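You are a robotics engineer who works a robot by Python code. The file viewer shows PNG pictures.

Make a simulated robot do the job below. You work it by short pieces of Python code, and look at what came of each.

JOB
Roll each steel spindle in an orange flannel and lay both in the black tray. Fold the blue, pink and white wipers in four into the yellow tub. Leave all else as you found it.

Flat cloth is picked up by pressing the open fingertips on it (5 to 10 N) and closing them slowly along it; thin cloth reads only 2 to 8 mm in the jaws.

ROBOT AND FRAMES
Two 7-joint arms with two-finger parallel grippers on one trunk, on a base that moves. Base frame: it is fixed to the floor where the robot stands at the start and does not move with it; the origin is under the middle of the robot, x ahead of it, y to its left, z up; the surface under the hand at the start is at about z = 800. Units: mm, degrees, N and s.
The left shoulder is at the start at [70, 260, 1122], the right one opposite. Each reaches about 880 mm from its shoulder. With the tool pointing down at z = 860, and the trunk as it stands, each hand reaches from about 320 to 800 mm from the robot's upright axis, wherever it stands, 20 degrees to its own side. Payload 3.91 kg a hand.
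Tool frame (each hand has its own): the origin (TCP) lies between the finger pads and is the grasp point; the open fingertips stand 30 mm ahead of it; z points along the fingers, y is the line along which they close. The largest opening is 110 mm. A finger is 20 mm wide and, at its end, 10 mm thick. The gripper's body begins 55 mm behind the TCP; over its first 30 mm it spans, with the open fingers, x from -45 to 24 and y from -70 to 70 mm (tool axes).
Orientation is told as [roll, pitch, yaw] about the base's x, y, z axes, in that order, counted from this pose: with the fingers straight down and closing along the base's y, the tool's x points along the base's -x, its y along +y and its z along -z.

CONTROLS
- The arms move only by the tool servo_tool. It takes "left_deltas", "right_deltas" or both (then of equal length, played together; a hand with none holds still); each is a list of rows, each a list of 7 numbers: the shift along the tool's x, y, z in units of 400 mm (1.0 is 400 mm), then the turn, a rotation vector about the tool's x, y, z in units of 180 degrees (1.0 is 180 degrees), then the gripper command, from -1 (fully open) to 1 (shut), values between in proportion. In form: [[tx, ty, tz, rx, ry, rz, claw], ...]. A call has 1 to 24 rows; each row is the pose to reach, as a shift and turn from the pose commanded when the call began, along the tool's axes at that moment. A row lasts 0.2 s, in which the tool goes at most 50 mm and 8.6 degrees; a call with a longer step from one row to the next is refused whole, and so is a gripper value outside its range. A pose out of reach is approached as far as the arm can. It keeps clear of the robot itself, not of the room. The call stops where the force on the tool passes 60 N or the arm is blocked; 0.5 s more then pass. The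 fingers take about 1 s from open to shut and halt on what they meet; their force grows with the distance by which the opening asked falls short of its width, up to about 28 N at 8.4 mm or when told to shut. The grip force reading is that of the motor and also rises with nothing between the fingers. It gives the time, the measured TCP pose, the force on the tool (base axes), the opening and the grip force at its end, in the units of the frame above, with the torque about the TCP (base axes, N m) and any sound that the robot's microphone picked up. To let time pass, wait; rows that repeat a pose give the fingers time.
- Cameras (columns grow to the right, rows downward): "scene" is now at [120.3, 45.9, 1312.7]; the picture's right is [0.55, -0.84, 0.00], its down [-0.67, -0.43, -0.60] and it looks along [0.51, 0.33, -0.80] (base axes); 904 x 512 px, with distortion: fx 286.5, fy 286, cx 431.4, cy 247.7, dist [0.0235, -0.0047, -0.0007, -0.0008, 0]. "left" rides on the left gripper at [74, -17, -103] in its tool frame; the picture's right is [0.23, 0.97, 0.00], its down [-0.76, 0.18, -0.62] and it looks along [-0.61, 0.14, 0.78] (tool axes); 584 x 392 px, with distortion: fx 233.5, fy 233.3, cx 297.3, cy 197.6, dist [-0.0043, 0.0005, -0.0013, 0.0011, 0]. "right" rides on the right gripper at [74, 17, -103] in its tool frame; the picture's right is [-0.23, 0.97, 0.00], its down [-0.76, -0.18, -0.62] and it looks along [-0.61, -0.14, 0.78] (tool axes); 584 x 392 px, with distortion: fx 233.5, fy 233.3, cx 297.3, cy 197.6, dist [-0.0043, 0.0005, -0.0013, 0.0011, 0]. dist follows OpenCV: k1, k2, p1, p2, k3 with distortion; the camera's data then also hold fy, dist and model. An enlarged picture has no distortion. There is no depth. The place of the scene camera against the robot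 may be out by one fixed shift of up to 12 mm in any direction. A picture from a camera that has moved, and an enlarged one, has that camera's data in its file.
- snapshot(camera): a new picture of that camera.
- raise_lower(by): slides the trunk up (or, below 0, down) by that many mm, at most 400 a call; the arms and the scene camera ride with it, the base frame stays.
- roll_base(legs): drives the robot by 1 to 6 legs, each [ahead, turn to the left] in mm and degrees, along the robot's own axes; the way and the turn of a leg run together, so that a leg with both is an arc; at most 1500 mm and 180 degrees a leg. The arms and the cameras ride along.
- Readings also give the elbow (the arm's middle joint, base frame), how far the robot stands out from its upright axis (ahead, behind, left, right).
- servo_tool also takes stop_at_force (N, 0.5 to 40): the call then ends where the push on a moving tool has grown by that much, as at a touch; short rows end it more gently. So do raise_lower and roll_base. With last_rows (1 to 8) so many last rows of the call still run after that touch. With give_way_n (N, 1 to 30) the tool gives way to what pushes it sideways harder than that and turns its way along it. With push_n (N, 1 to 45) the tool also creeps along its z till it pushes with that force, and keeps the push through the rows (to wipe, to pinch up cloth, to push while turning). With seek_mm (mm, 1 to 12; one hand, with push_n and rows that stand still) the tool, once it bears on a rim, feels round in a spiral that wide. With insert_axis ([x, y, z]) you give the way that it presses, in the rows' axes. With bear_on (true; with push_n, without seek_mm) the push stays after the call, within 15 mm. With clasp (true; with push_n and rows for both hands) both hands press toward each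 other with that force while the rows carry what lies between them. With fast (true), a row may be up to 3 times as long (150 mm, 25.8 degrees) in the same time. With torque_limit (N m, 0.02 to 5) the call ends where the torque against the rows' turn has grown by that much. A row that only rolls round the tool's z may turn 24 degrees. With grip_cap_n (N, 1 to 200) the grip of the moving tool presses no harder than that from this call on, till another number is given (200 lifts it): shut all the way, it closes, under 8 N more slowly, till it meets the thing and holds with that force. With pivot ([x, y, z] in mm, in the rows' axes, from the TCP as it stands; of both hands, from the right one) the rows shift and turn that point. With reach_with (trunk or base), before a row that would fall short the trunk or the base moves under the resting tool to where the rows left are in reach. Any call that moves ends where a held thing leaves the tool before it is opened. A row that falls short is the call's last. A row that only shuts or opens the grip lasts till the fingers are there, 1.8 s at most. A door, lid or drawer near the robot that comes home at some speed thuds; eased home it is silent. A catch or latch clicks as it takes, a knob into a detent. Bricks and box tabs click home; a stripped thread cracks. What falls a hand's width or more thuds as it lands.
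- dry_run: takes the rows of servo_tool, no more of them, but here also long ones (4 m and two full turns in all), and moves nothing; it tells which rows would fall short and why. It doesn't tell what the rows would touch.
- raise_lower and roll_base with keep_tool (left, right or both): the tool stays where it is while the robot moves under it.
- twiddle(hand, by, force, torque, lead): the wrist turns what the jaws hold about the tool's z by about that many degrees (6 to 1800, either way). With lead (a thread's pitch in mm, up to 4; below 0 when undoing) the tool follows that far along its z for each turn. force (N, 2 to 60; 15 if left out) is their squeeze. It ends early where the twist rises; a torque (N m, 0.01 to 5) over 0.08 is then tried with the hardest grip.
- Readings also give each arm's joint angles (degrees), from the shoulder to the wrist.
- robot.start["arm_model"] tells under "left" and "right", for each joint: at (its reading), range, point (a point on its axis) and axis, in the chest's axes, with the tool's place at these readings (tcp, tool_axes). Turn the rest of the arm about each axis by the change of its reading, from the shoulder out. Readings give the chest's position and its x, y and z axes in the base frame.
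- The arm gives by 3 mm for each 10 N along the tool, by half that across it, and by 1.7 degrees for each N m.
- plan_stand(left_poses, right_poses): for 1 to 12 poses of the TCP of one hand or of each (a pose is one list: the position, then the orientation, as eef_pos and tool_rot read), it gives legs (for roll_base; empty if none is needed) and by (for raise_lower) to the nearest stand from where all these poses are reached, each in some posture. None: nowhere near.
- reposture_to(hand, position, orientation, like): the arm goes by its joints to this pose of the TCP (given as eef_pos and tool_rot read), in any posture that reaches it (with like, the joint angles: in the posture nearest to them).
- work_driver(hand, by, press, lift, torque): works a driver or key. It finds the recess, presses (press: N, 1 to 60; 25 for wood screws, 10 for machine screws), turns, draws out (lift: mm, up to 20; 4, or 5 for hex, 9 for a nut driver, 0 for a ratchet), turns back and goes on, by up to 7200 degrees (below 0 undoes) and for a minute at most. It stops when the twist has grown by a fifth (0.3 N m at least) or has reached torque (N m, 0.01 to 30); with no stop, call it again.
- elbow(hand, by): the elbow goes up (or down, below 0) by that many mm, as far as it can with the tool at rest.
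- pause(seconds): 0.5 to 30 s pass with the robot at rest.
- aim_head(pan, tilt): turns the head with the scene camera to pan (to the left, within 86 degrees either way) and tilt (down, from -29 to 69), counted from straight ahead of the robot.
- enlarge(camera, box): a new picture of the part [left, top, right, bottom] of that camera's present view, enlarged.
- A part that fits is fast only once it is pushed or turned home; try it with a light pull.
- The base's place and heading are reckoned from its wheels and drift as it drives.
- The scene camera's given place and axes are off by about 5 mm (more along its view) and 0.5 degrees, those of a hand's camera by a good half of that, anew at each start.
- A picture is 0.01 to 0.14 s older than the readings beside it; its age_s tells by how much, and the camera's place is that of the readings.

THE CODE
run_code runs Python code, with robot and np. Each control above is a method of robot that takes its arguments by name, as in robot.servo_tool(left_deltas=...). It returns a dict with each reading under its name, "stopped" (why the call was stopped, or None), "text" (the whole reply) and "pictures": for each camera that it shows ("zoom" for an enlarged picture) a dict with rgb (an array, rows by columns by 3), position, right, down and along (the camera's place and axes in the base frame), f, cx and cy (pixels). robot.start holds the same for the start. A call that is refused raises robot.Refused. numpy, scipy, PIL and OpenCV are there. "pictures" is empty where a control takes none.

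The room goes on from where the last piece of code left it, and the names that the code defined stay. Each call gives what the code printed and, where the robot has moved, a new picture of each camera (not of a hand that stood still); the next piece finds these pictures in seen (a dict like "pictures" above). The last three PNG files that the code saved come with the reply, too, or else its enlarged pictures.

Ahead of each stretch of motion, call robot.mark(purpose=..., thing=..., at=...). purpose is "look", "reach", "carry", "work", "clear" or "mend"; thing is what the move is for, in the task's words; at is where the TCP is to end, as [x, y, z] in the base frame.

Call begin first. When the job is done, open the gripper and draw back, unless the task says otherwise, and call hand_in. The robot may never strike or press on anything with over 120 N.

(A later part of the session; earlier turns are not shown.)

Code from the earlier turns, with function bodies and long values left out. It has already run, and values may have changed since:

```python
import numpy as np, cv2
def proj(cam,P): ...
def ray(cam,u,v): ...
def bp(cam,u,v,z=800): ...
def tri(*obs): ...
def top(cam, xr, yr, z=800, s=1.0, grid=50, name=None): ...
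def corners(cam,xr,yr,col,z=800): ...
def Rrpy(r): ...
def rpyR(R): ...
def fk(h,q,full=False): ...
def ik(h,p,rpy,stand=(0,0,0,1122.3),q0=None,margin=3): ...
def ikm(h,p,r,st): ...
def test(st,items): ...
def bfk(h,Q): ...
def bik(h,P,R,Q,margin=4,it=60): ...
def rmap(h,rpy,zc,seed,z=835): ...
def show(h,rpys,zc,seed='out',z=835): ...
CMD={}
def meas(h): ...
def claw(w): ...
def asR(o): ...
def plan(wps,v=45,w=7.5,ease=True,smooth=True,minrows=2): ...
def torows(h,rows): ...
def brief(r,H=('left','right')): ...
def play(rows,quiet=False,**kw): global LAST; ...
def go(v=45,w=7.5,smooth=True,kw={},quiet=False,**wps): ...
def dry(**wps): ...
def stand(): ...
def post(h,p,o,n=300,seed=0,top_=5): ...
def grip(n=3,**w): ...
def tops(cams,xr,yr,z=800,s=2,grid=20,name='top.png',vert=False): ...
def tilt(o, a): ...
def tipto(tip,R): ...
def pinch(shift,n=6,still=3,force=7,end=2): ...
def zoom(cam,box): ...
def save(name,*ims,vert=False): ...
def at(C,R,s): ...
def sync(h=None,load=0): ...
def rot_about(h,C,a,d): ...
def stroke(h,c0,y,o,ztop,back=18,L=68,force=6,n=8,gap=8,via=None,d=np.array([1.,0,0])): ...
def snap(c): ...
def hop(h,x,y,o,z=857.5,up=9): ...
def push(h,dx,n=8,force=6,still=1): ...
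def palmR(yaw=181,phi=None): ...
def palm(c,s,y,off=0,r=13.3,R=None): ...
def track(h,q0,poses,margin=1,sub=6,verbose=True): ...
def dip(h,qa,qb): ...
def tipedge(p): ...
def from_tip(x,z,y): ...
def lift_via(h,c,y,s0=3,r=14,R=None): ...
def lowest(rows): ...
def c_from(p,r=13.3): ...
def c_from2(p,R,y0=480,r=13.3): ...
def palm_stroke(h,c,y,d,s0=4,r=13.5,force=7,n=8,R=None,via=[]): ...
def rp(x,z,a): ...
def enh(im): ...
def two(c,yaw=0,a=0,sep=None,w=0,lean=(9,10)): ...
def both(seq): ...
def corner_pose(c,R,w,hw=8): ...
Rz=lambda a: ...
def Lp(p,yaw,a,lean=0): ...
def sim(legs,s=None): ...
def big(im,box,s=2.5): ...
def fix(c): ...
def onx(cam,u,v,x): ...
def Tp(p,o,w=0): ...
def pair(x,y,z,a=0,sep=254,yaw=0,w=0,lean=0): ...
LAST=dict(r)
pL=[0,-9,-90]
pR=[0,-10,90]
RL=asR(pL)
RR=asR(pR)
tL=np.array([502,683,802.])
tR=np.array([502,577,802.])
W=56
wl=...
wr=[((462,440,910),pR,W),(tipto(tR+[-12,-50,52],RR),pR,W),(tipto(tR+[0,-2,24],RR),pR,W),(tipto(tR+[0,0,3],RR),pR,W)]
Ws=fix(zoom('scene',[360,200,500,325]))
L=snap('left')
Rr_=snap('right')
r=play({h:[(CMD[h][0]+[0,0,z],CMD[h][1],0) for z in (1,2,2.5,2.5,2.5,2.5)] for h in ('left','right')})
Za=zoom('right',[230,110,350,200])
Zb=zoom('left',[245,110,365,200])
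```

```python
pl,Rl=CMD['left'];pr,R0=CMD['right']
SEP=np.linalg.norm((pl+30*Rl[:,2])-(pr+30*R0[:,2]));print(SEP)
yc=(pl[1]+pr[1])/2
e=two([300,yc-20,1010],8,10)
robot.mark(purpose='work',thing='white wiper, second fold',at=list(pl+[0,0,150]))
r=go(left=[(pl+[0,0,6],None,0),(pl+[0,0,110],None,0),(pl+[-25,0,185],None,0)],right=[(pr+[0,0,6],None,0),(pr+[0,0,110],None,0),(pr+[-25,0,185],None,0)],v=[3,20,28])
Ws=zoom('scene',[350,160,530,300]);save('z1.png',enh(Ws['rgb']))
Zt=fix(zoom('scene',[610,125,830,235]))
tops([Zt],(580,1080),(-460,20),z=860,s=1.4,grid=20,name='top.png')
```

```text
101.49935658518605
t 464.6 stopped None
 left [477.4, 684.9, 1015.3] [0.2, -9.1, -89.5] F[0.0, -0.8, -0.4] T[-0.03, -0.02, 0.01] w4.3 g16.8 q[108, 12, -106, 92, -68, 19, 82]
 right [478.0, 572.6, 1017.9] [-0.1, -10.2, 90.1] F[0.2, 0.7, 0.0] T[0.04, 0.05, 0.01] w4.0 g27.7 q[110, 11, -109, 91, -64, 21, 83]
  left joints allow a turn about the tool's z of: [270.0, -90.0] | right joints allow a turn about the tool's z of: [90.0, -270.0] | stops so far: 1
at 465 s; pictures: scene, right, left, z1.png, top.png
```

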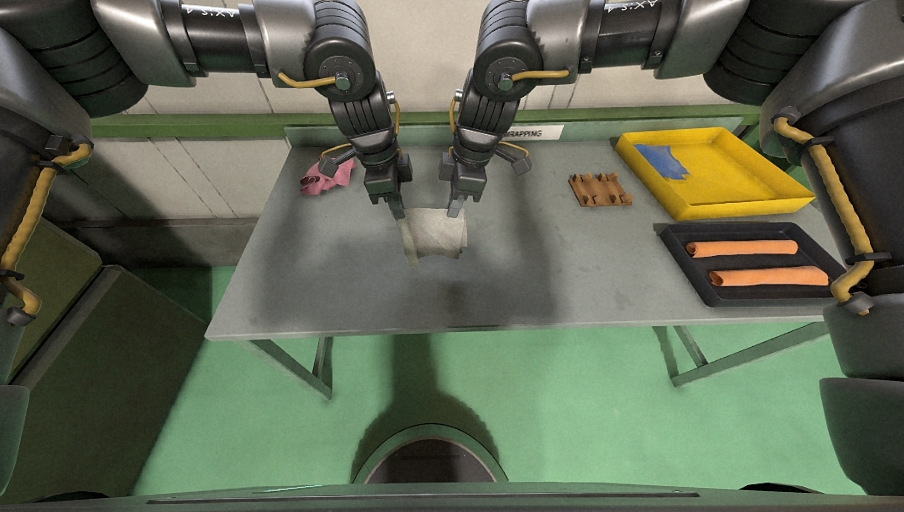

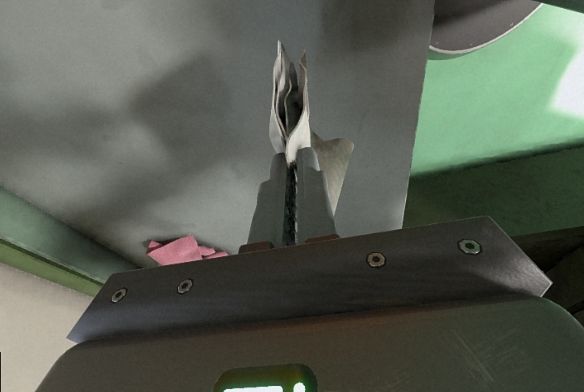

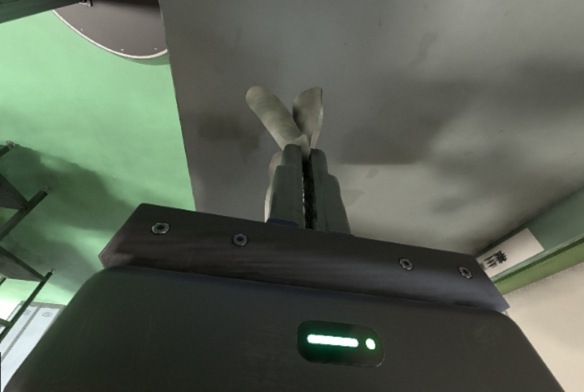

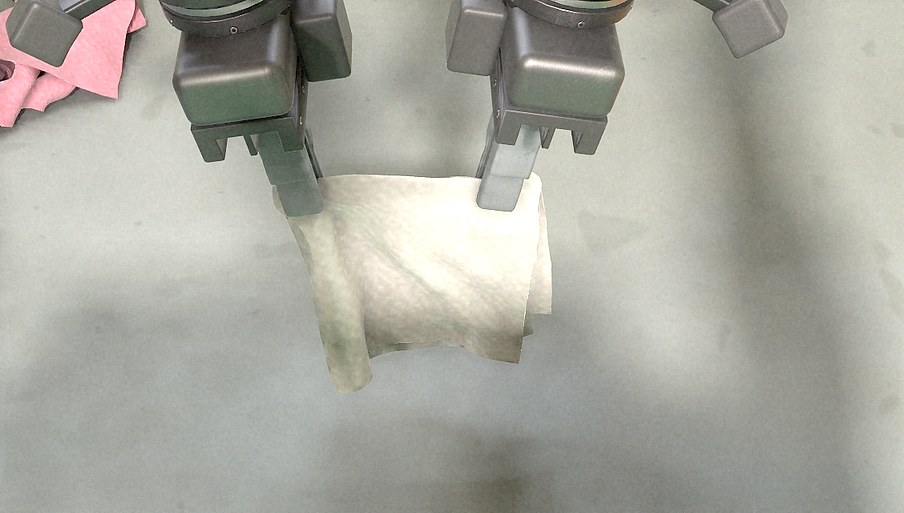

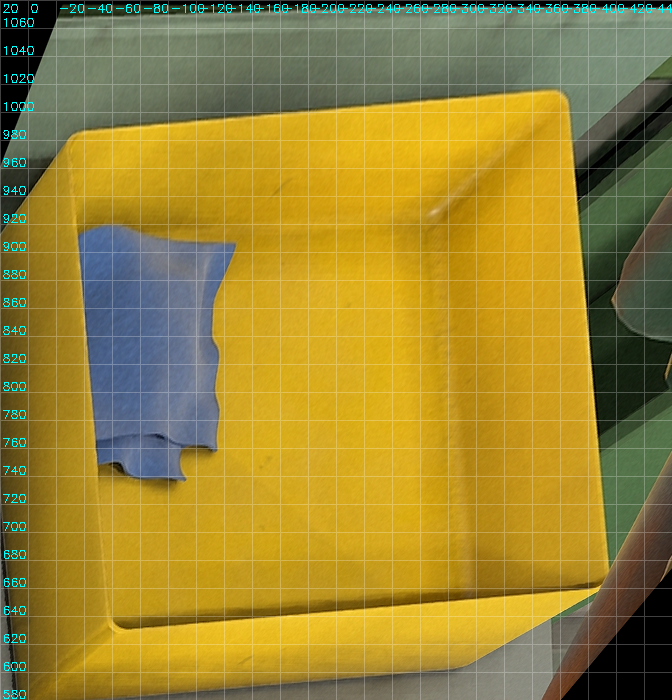

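```python
from scipy.optimize import fsolve
def rel2abs(p):
    x,y,h=LAST['robot x, y, heading'];return np.array([x,y,0])+Rz(h)@np.array(p,float)
st=np.array([255,-140,0.]);H=-11
NL=np.array([630,-58,0.]);u=Rz(4.8)@[1,0,0];v=Rz(4.8)@[0,1,0]
pts=[(-45,1012,10),(-35,978,10),(0,952,10),(50,918,10),(115,882,8),(195,850,0),(260,834,-10),(312,826,-20)]
seq=[]
for uu,z,a in pts:
    p=Rz(-H)@(NL+u*uu-v*255-st);p[2]=z;seq.append(two(rel2abs(p),4.8-H+LAST['robot x, y, heading'][2],a));print(np.round(p),end=' ')
print();dry(**both(seq))
def simx(legs):
    x,y,h=LAST['robot x, y, heading'];h=np.radians(h)
    for d,a in legs:
        a=np.radians(a)
        if abs(a)<1e-6: x+=d*np.cos(h);y+=d*np.sin(h)
        else: x+=d/a*(np.sin(h+a)-np.sin(h));y-=d/a*(np.cos(h+a)-np.cos(h))
        h+=a
    return np.array([x,y,np.degrees(h)])
h0=LAST['robot x, y, heading'][2]
f=lambda q:[[120,q[0]],[q[1],0],[85,H-h0-q[0]]]
q=fsolve(lambda q:simx(f(q))[:2]-st[:2],[-72,650]);legs=[[round(a,1),round(b_,1)] for a,b_ in f(q)];print(legs,sim(legs))
```

```text
[ 379. -106. 1012.] [ 388. -103.  978.] [422. -93. 952.] [470. -80. 918.] [533. -62. 882.] [610. -40. 850.] [672. -23. 834.] [722.  -8. 826.] 
every row is in reach
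[[120, np.float64(-74.4)], [np.float64(666.1), 0], [85, np.float64(63.7)]] [(20, 557, np.float64(-74.7)), (196, -85, np.float64(-74.7)), (255, -140, np.float64(-11.0))]
at 467 s; pictures: scene
```

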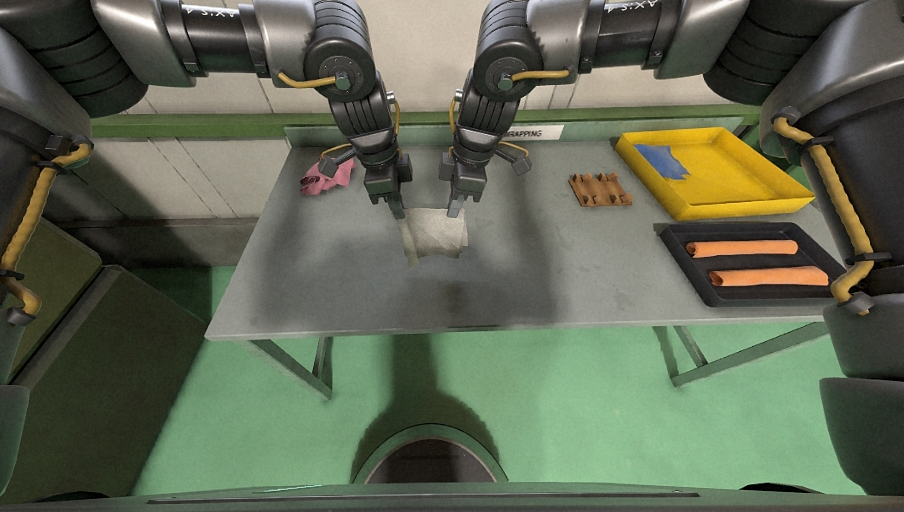

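```python
robot.mark(purpose='carry',thing='white wiper to the yellow tub',at=[607,-316,1040])
r=go(**both([seq[0]]),v=30,quiet=True)
r=robot.roll_base(legs=[[float(a),float(b_)] for a,b_ in legs]);LAST=dict(r);sync();brief(r);print(r['robot x, y, heading'],r['stands out'])
r=robot.pause(seconds=1.0);LAST=dict(r)
S=fix(snap('scene'));L=snap('left');Rr_=snap('right')
tops([S,L,Rr_],(540,1060),(-460,0),z=860,s=1.3,grid=20,name='top.png')
```

```text
t 478.7 stopped None
 left [603.3, -266.5, 1040.0] [-10.5, -8.4, -83.6] F[0.3, -1.2, -0.5] T[-0.05, 0.02, -0.06] w3.8 g28.0 q[107, 1, -90, 112, -70, 18, 132]
 right [611.9, -378.2, 1040.1] [10.2, -9.8, 92.8] F[0.3, 1.1, 0.2] T[0.04, 0.06, -0.04] w3.8 g28.1 q[115, 30, -106, 124, -67, 28, 82]
  stops so far: 1
[245.7, -143.0, -11.1] [510.0, 280.0, 320.0, 490.0]
at 480 s; pictures: scene, right, left, top.png
```

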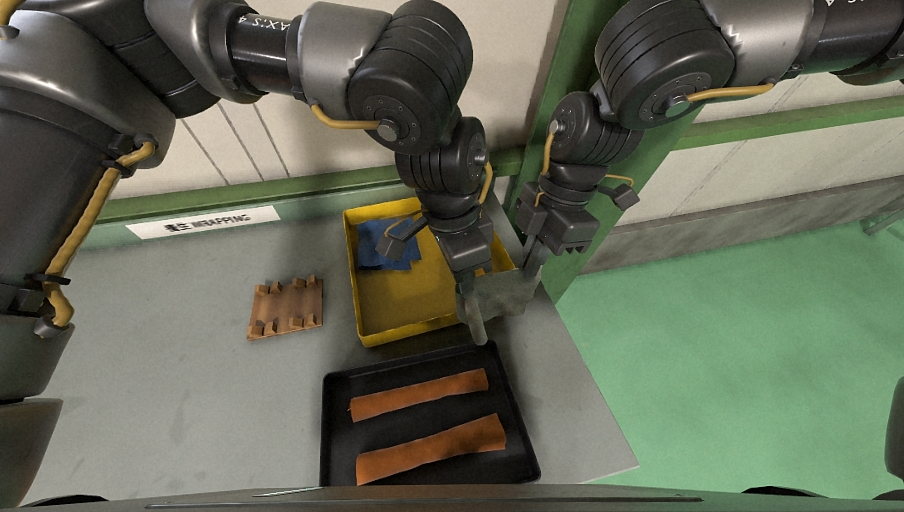

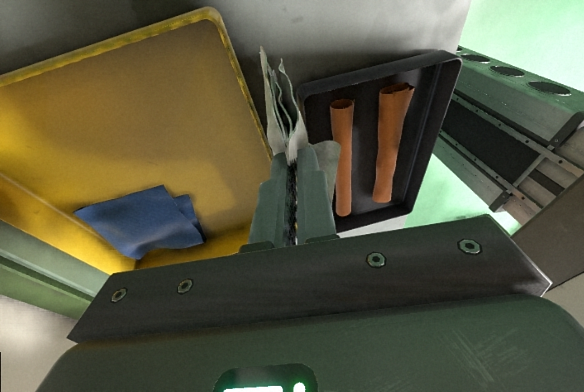

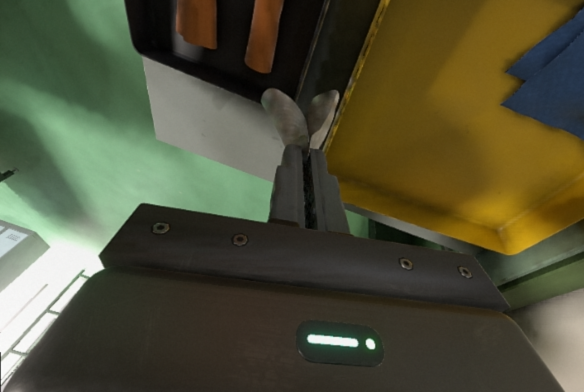

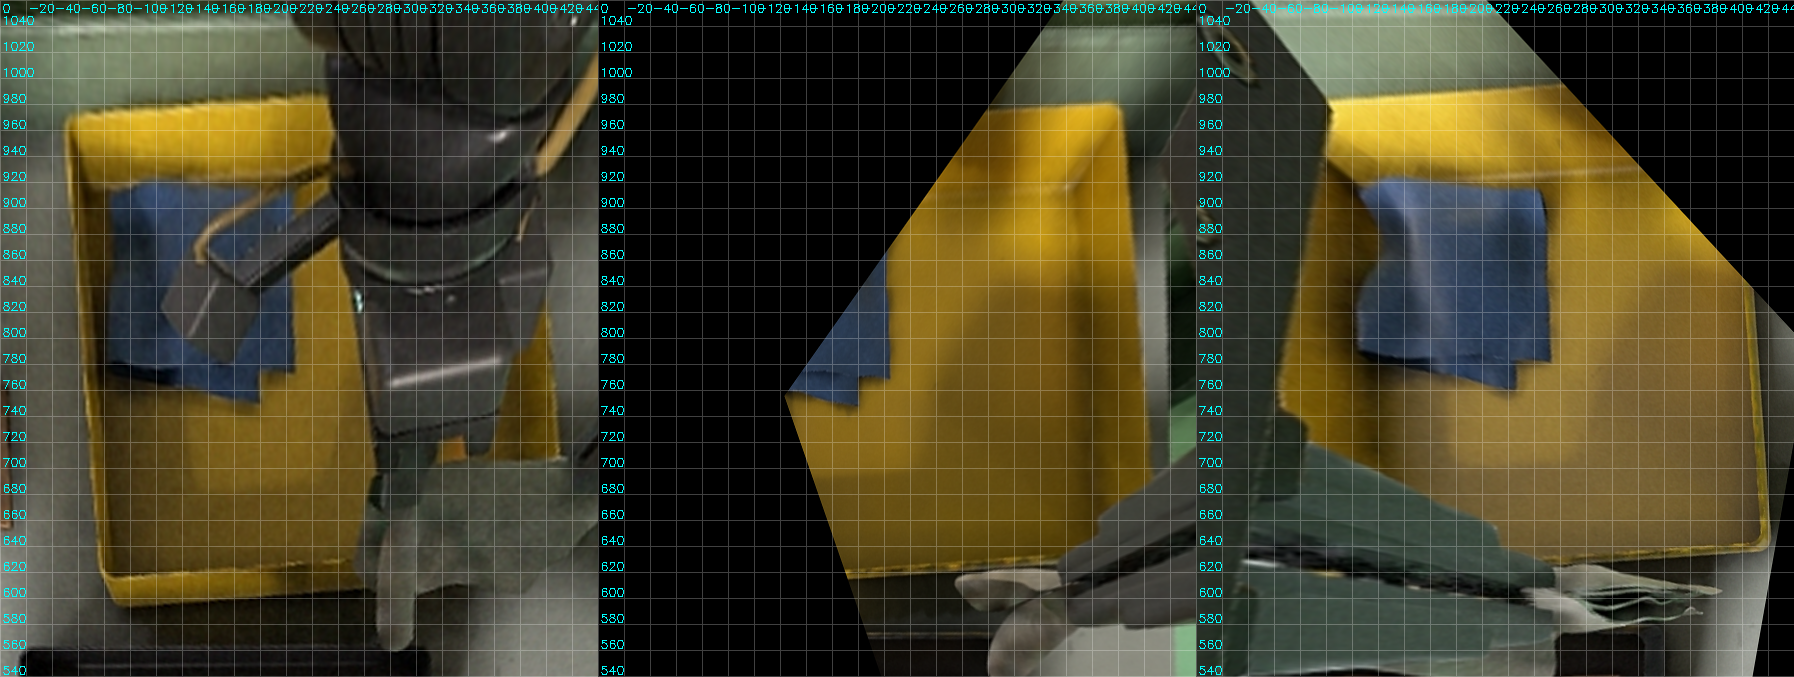

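```python
NL=np.array([614,-80,0.]);Y=4.5;u=Rz(Y)@[1,0,0];v=Rz(Y)@[0,1,0]
pts=[(-26,978,10),(2,952,10),(50,918,10),(115,882,8),(195,850,2),(260,834,-7),(312,826,-15)]
seq=[two(NL+u*uu-v*256+[0,0,z],Y,a) for uu,z,a in pts]
dry(**both(seq))
robot.mark(purpose='carry',thing='white wiper into the yellow tub',at=[938,-311,855])
r=go(**both(seq),v=[20,20,20,22,24,24,22])
Z1=fix(zoom('scene',[335,175,555,345]));save('z1.png',enh(Z1['rgb']))
```

```text
every row is in reach
t 485.1 stopped None
 left [933.4, -255.4, 854.5] [15.2, -8.5, -87.9] F[-0.9, -0.4, 0.0] T[-0.03, -0.09, -0.01] w3.8 g27.9 q[90, -7, -123, 48, -52, 9, 77]
 right [942.4, -366.9, 854.7] [-15.2, -9.5, 97.3] F[-0.2, -0.1, 0.5] T[0.07, 0.05, 0.02] w3.8 g28.5 q[88, 0, -124, 40, -46, 24, 37]
  left joints allow a turn about the tool's z of: [270.0, -250.0] | right joints allow a turn about the tool's z of: [170.0, -230.0] | stops so far: 1
at 485 s; pictures: scene, right, left, z1.png
```

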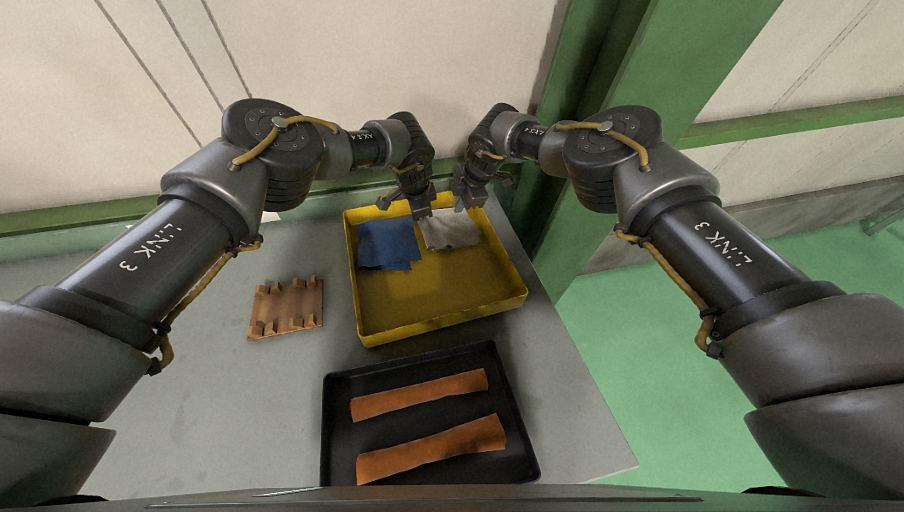

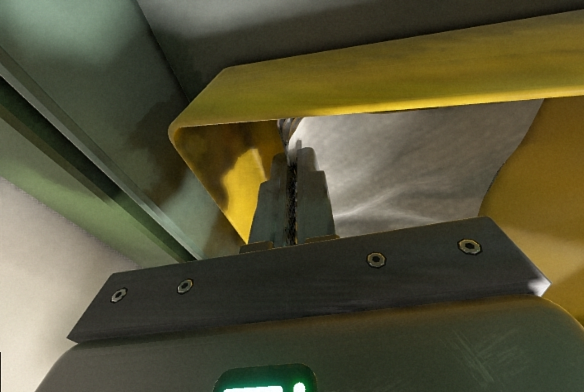

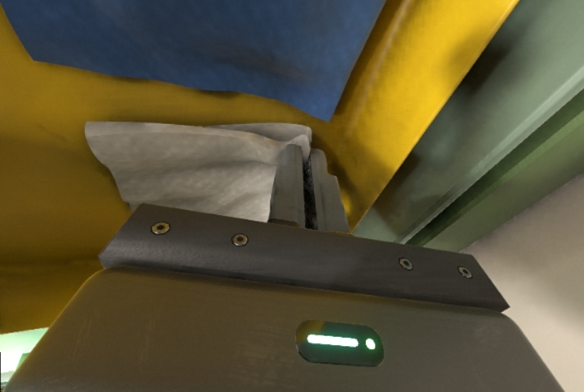

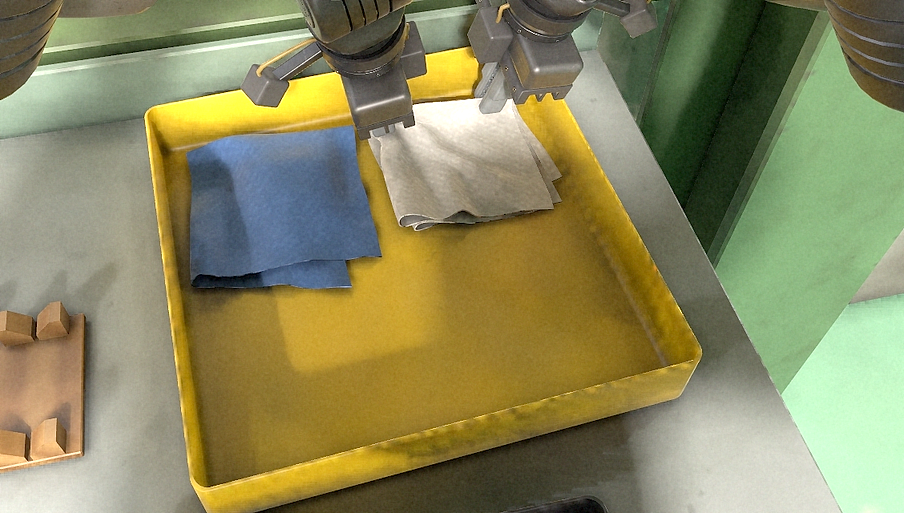

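```python
robot.mark(purpose='clear',thing='white wiper',at=[660,60,1056])
d={}
for h in ('left','right'):
    p,R=CMD[h];d[h]=[(p+u*2+[0,0,-3],R,8),(p+u*7+[0,0,-4],R,18),(p+u*14+[0,0,-3],R,20),(p+u*13+[0,0,45],R,24)]
dry(**d)
r=go(**d,v=[5,5,6,18],quiet=True)
hh=LAST['robot x, y, heading'][2]
Rl2=Rz(hh)@tilt([0,-20,-90],-5);Rr2=Rz(hh)@tilt([0,-20,90],-5)
pl=CMD['left'][0];pr=CMD['right'][0]
r=go(left=[(pl+[-30,15,50],None,30),(rel2abs([410,215,1050]),Rl2,50)],right=[(pr+[-40,-5,50],None,30),(rel2abs([410,-215,1050]),Rr2,50)],v=[30,45])
Z1=fix(zoom('scene',[340,185,510,285]));save('z1.png',enh(Z1['rgb']))
tops([Z1],(740,1010),(-440,-40),z=807,s=2.2,grid=20,name='top.png')
```

```text
every row is in reach
t 491.2 stopped None
 left [689.1, -9.8, 1050.0] [5.2, -19.7, -102.9] F[-0.6, -0.6, -0.2] T[0.05, -0.07, 0.01] w48.8 g0.1 q[119, 50, -107, 137, -60, 13, 90]
 right [607.0, -432.0, 1050.3] [-5.2, -19.7, 80.5] F[0.3, 0.0, 0.3] T[-0.01, 0.05, 0.02] w49.5 g0.1 q[117, 50, -104, 137, -62, 13, 91]
  left joints allow a turn about the tool's z of: [260.0, -80.0] | right joints allow a turn about the tool's z of: [80.0, -260.0] | stops so far: 1
at 491 s; pictures: scene, right, left, z1.png, top.png
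```

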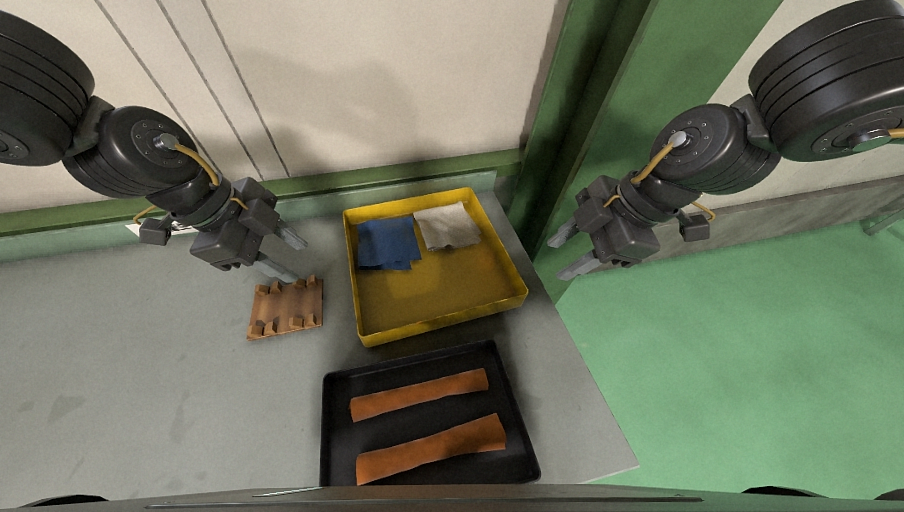

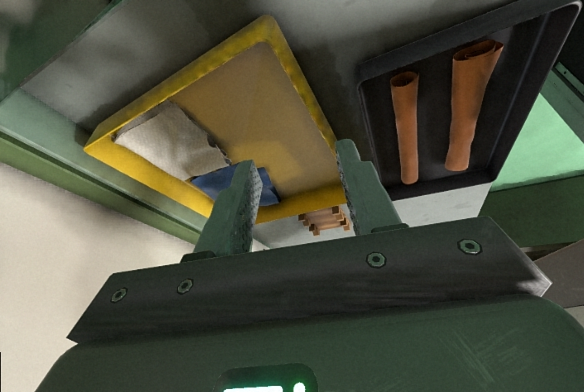

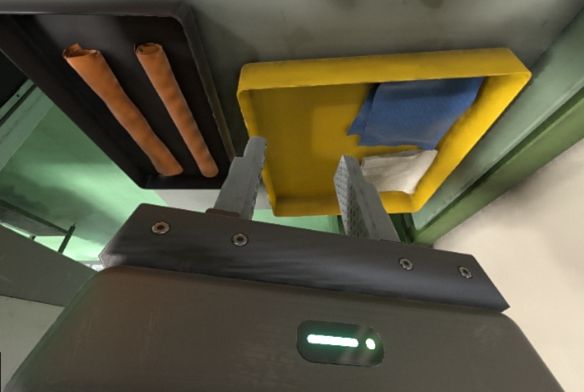

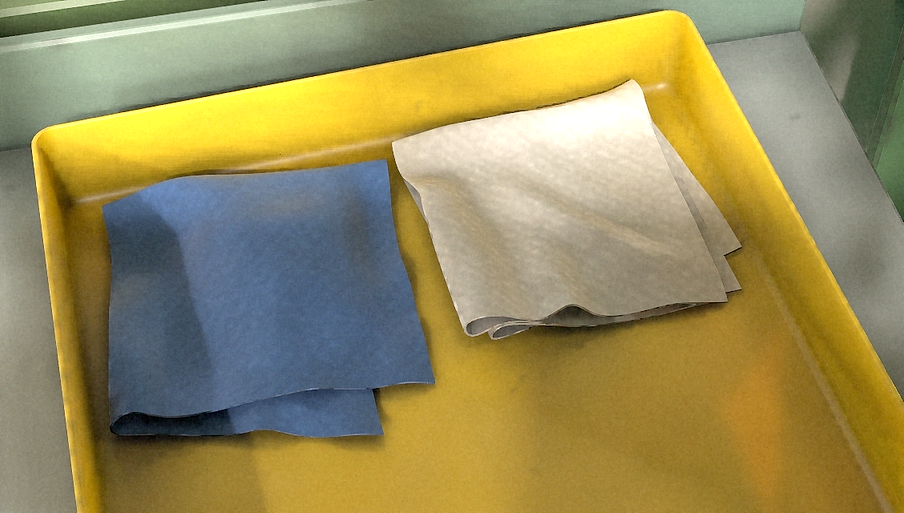

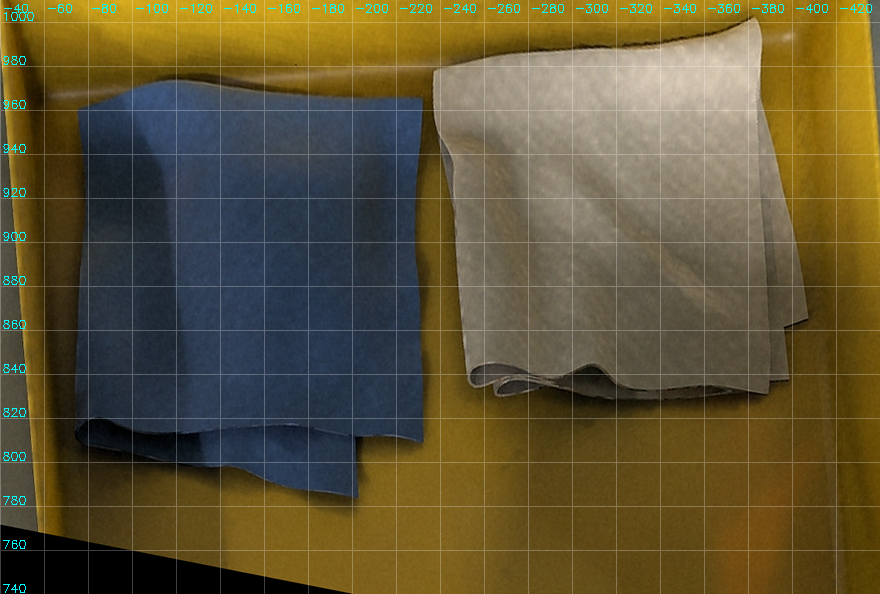

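```python
robot.mark(purpose='reach',thing='pink wiper',at=[580,935,1050])
h0=LAST['robot x, y, heading'][2]
f=lambda q:[[-120,30],[0,q[0]],[q[1],0],[170,-(h0+30+q[0])]]
q=fsolve(lambda q:simx(f(q))[:2]-[165,715],[75,720]);legs=[[round(float(a),1),round(float(b_),1)] for a,b_ in f(q)];print(legs,sim(legs))
r=robot.roll_base(legs=legs);LAST=dict(r);sync();brief(r);print(r['robot x, y, heading'],r['stands out'])
S=snap('scene')
```

```text
[[-120.0, 30.0], [0.0, 76.0], [757.4, 0.0], [170.0, -94.9]] [(127, -151, np.float64(18.9)), (127, -151, np.float64(94.9)), (63, 604, np.float64(94.9)), (165, 715, np.float64(-0.0))]
t 504.5 stopped None
 left [551.3, 938.9, 1050.4] [5.2, -19.7, -92.2] F[-0.8, -0.4, -0.5] T[0.0, -0.1, 0.01] w48.8 g0.1 q[119, 50, -107, 137, -60, 13, 90]
 right [548.9, 508.6, 1049.6] [-5.2, -20.1, 91.3] F[0.2, -0.9, 0.2] T[0.1, 0.03, 0.02] w49.5 g0.0 q[117, 50, -104, 137, -61, 12, 90]
  stops so far: 1
[149.9, 726.6, -0.2] [460.0, 280.0, 600.0, 600.0]
at 504 s; pictures: scene, right, left
```

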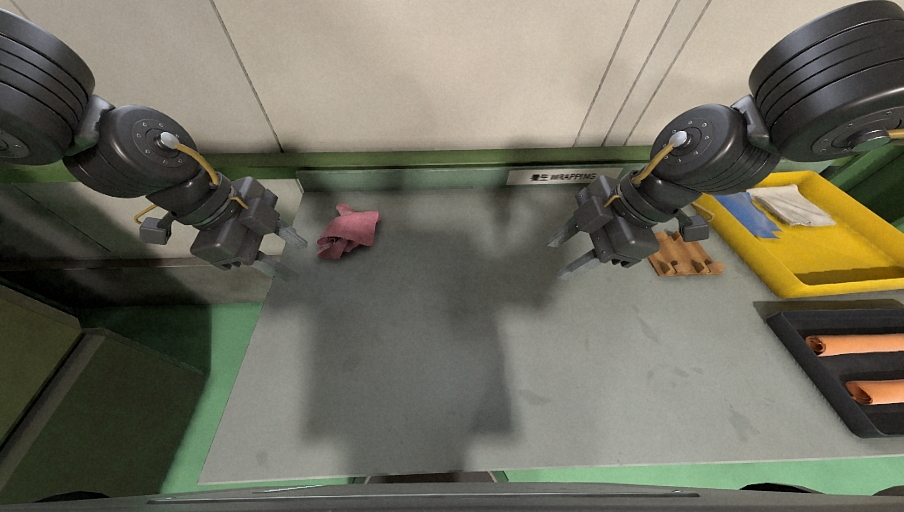

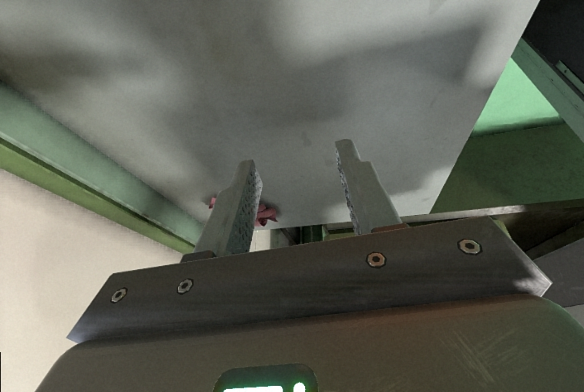

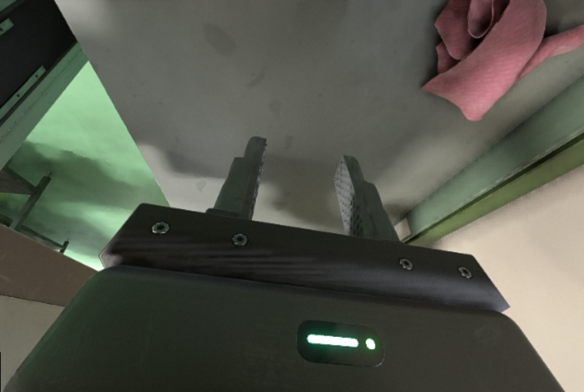

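```python
Ws=fix(zoom('scene',[295,195,400,270]));Wl=zoom('left',[410,0,584,130])
save('z1.png',big(Ws,[100,0,800,512],1.8));save('z.png',big(Wl,[0,0,584,391],2))
tops([Ws,Wl],(730,970),(850,1090),z=812,s=2.5,grid=20,name='top.png')
```

```text
at 504 s; pictures: z1.png, z.png, top.png
```

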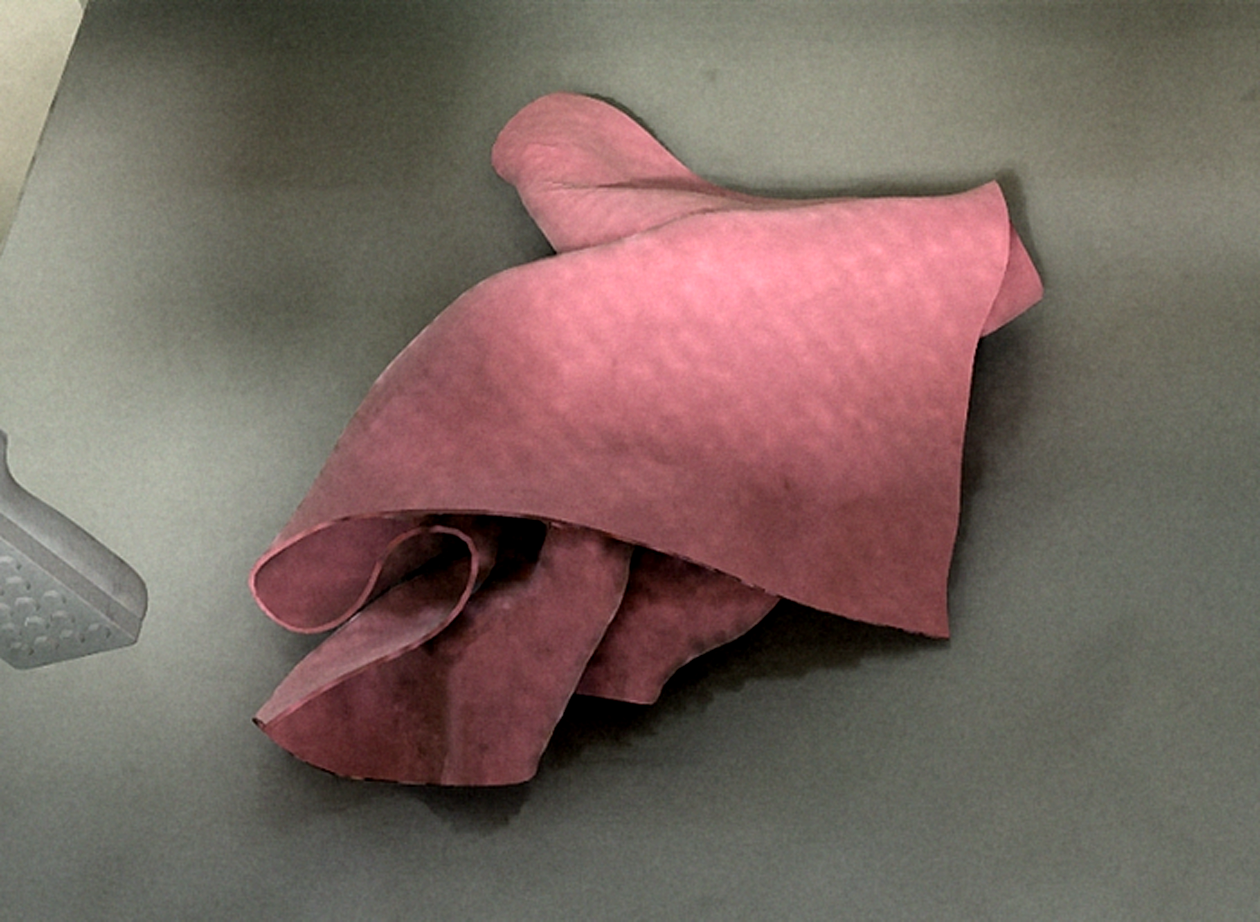

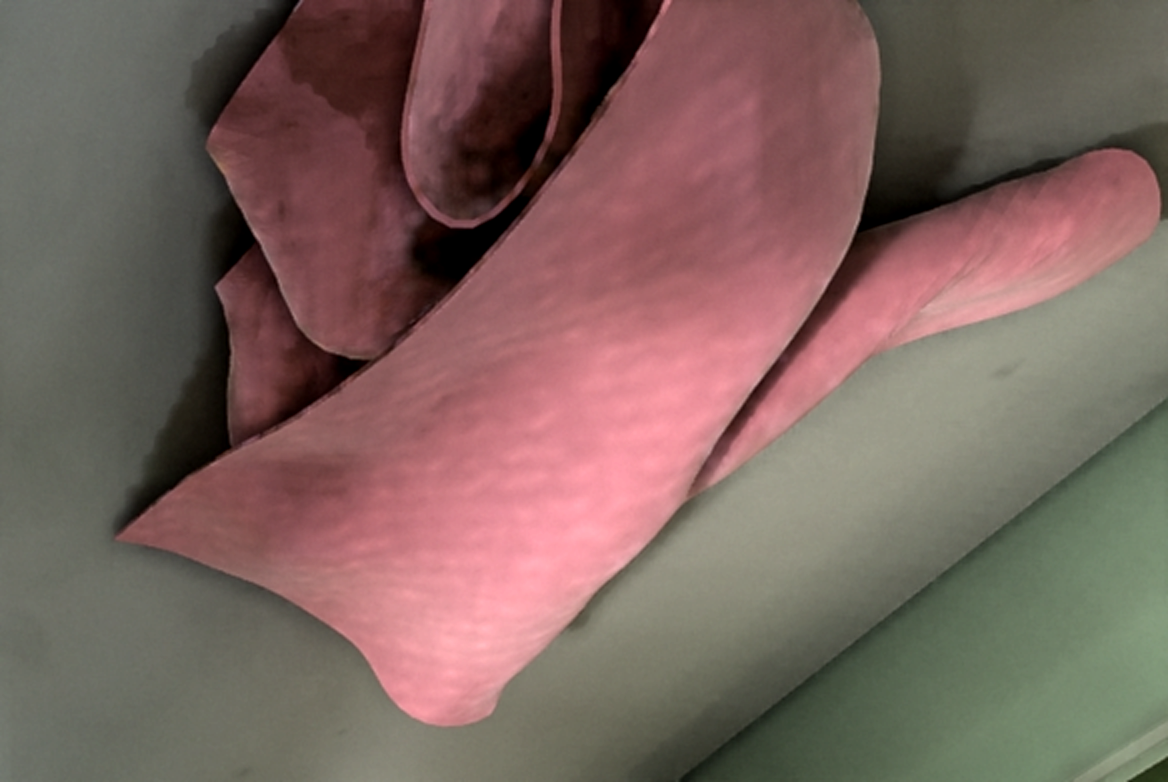

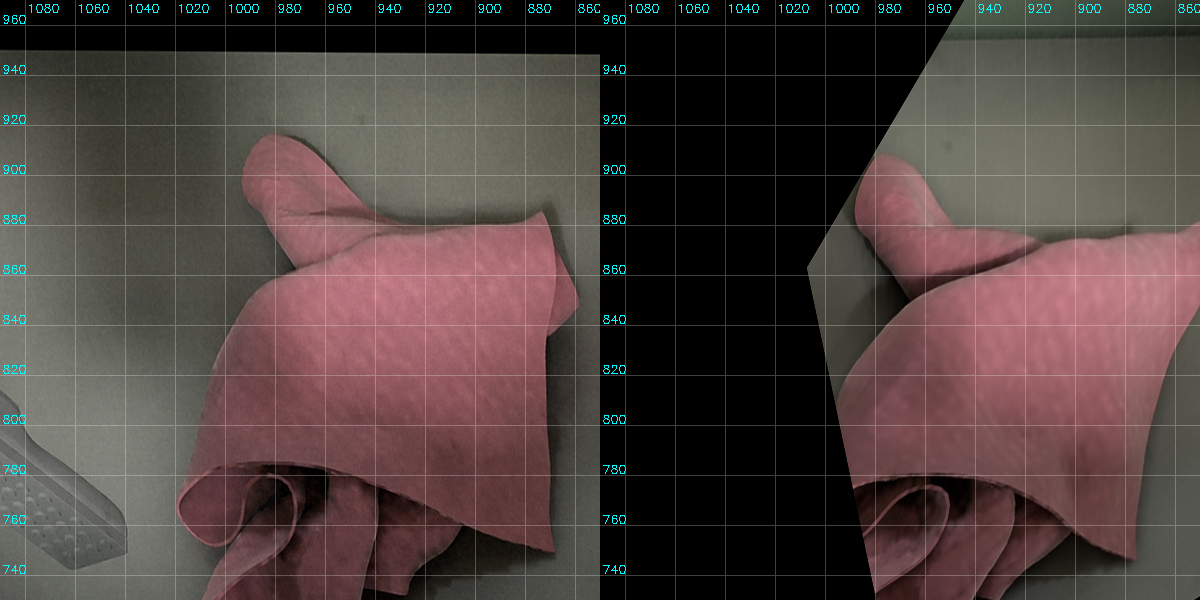

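```python
K2s=(100+258/1.8,720/1.8)
for z in (805,820,835): print(np.round(bp(Ws,*K2s,z)))
print('K',tri((Ws,100+948/1.8,637/1.8),(Wl,58,270)))
robot.mark(purpose='reach',thing='pink wiper, corner',at=[700,1010,840])
Rw=tilt([0,-16,-90],-3)
r=go(left=[(tipto([650,1000,960],Rw),Rw,56),(tipto([705,1030,895],Rw),Rw,64)],v=[40,30])
Wl2=zoom('left',[200,40,440,230]);save('z.png',big(Wl2,[0,0,584,391],2))
```

```text
[ 734. 1012.  805.]
[ 722. 1005.  820.]
[711. 997. 835.]
K (array([754.6, 870.4, 803.3]), [1.2, 1.2])
t 506.9 stopped None
 left [704.0, 1038.4, 924.0] [3.2, -15.7, -91.1] F[-0.7, -0.3, -0.4] T[0.01, -0.08, 0.0] w63.8 g0.0 q[102, 46, -117, 95, -57, 15, 51]
  left joints allow a turn about the tool's z of: [230.0, -130.0] | stops so far: 1
at 507 s; pictures: scene, left, z.png
```

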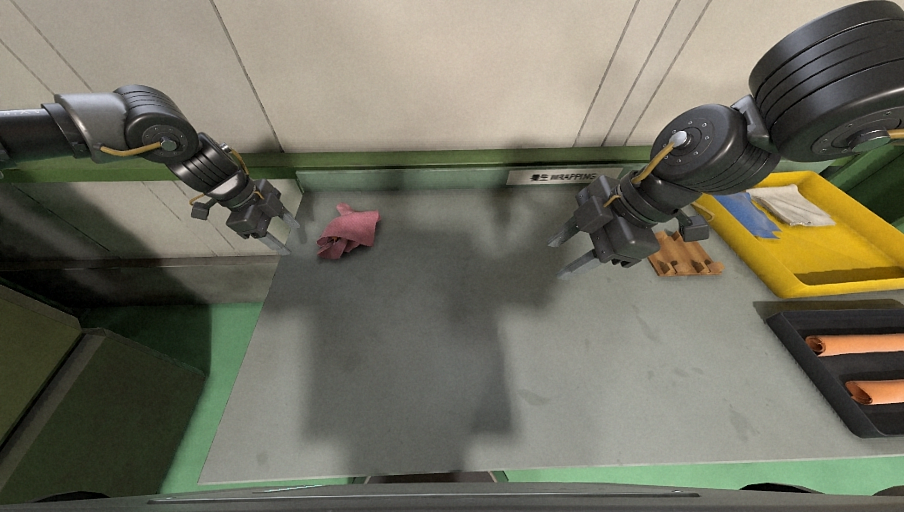

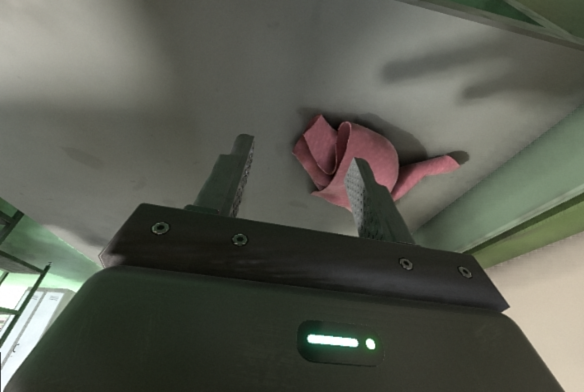

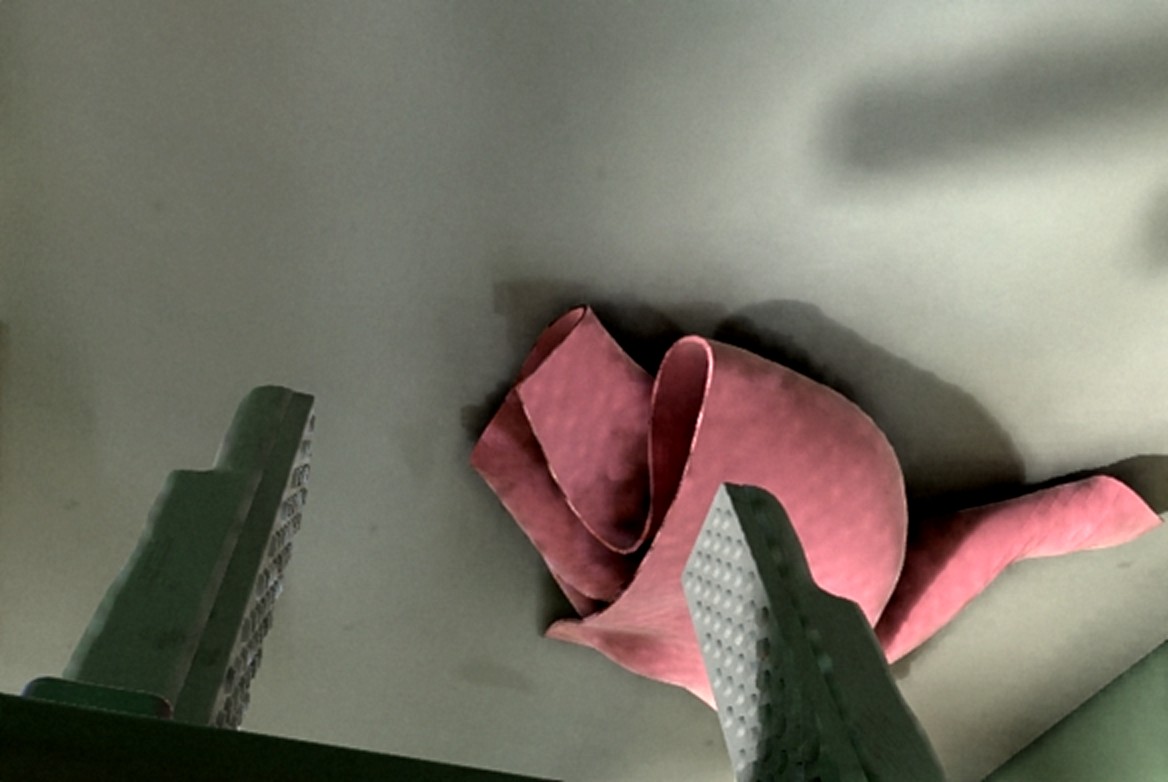

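```python
Wl3=zoom('left',[280,100,380,190]);save('z.png',big(Wl3,[0,0,584,391],2))
Ws3=fix(zoom('scene',[305,230,365,270]));save('z1.png',big(Ws3,[0,0,904,512],1.3))
print('K2',tri((Ws,100+266/1.8,724/1.8),(Wl2,515/2,388/2)))
print('fold end',tri((Ws,100+256/1.8,718/1.8),(Wl2,585/2,306/2)))
print('low corner',tri((Ws,100+530/1.8,780/1.8),(Wl2,470/2,460/2)))
print('S apex',tri((Ws,100+465/1.8,538/1.8),(Wl2,625/2,552/2)))
print('loop',tri((Ws,100+255/1.8,590/1.8),(Wl2,695/2,338/2)))
print('K',tri((Ws,100+948/1.8,637/1.8),(Wl2,545/2,632/2)))
```

```text
K2 (array([716.2, 999. , 827.5]), [0.4, 0.4])
fold end (array([ 730.6, 1010.5,  809.2]), [0.4, 0.4])
low corner (array([716.2, 952.4, 804.7]), [1.6, 1.6])
S apex (array([754. , 963.6, 839.4]), [0.2, 0.2])
loop (array([ 755.7, 1013.9,  819. ]), [1.3, 1.3])
K (array([759.1, 871.8, 798.3]), [0.8, 0.8])
at 507 s; pictures: z.png, z1.png
```

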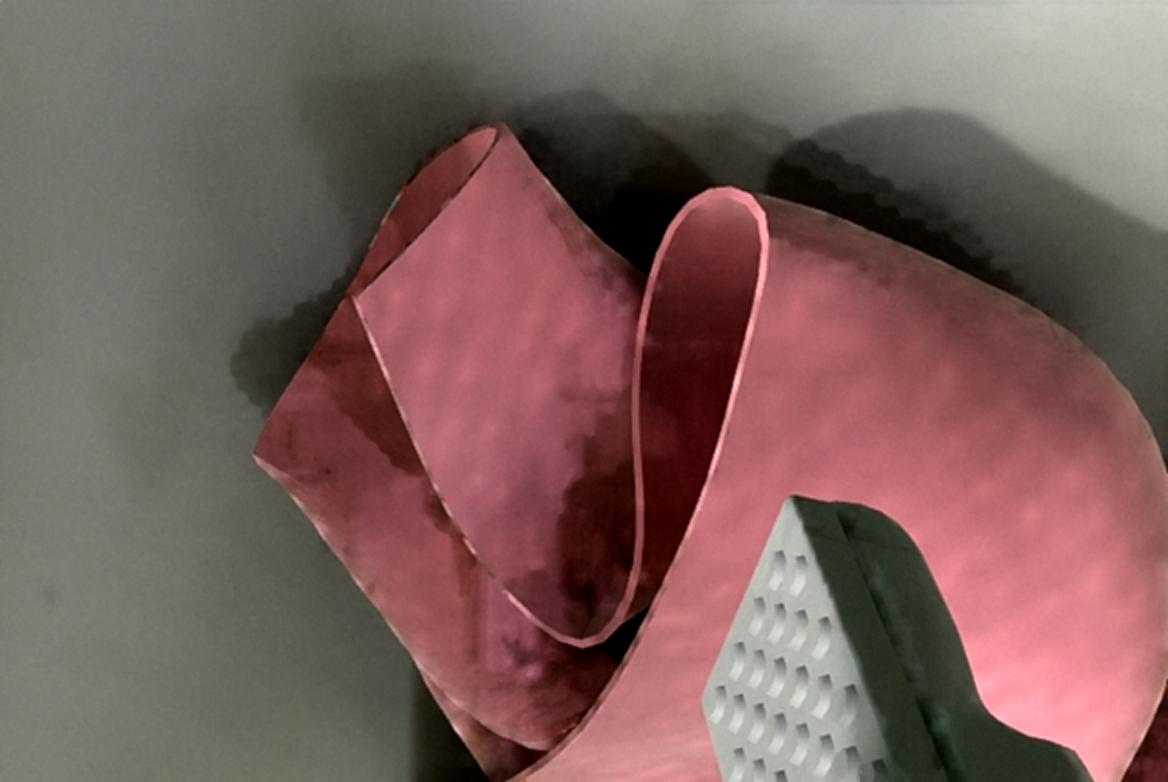

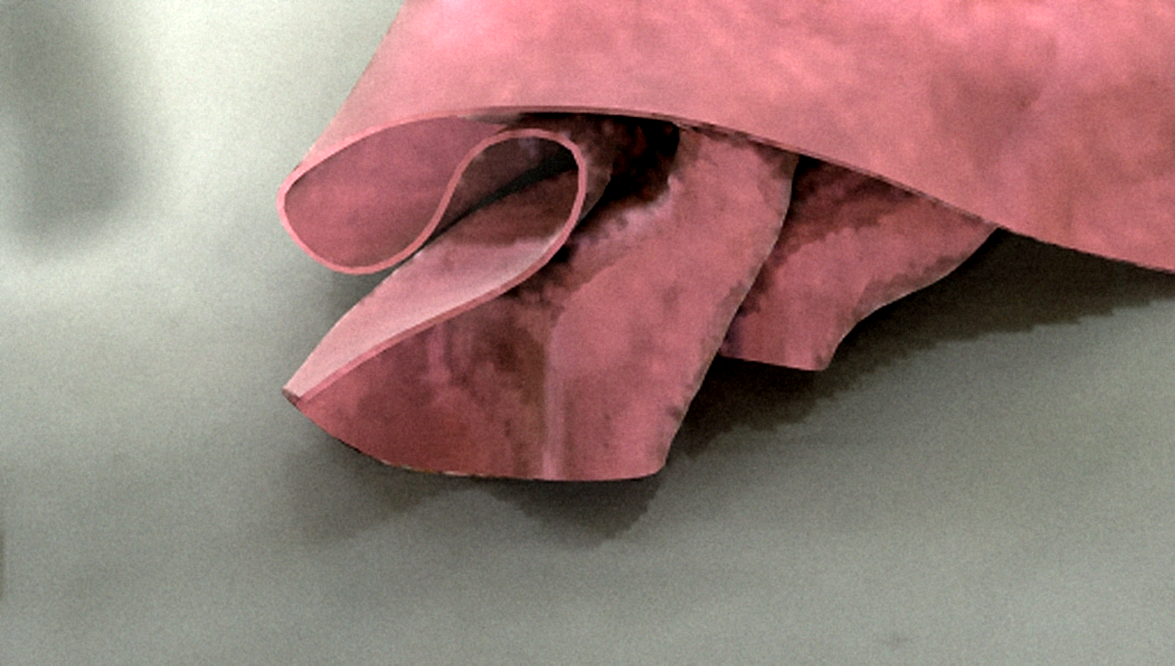

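```python
def curve_tri(camA,ptsA,camB,ptsB):
    ptsB=np.array(ptsB,float);t=np.linspace(0,len(ptsB)-1,300);B=np.stack([np.interp(t,np.arange(len(ptsB)),ptsB[:,k]) for k in (0,1)],1);out=[]
    for a in ptsA:
        res=[tri((camA,*a),(camB,*b_)) for b_ in B[::3]];k=int(np.argmin([x[1][0] for x in res]));out.append((np.round(res[k][0],1),res[k][1][0]))
    return out
A=[(100+x/1.8,y/1.8) for x,y in [(948,637),(900,628),(850,617),(800,602),(750,582),(650,542)]]
B=[(x/2,y/2) for x,y in [(116,540),(160,498),(200,470),(240,446),(300,408),(360,368),(420,315),(480,258),(560,165)]]
for o in curve_tri(Ws,A,Wl,B): print(o)
print(np.round(bp(Ws,100+780/1.8,598/1.8,803)),np.round(bp(Ws,100+700/1.8,655/1.8,803)),np.round(bp(Ws,100+655/1.8,700/1.8,803)))
for a in (-30,-45):
    Rk=Rz(-8)@tilt([0,0,90],a)
    dry(right=[(tipto([690,880,880],Rk),Rk,40),(tipto([785,895,822],Rk),Rk,40)])
Rw=Rz(44)@tilt([0,0,-90],-22)
dry(left=[(tipto([716,985,860],Rw),Rw,40),(tipto([733,996,813],Rw),Rw,40)])
```

```text
(array([771. , 875.2, 784.5]), 0.0)
(array([765.8, 883.5, 794.3]), 0.0)
(array([761.1, 892. , 803.9]), 0.1)
(array([759.6, 901.1, 811.3]), 0.0)
(array([761.4, 911. , 815.9]), 0.0)
(array([771.8, 933.8, 816.7]), 0.0)
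[767. 908. 803.] [752. 923. 803.] [740. 930. 803.]
right hand would fall short: row 1, 2 (row 1: joint 2, 5 at its end (1 is at the shoulder); short by 25.0 mm and 2.0 degrees; no clear posture reaches the last pose from here; it does with the tool turned by [13.0, -2.0, 8.0] degrees about the base axes; with reach_with the robot looks for a place from which the rows are in reach)
right hand would fall short: row 1, 2 (row 1: joint 2, 5 at its end (1 is at the shoulder); short by 57.0 mm and 6.0 degrees; no clear posture reaches the last pose from here; it does with the tool turned by [9.0, 9.0, 7.0] degrees about the base axes; with reach_with the robot looks for a place from which the rows are in reach)
every row is in reach
at 507 s; pictures: scene
```

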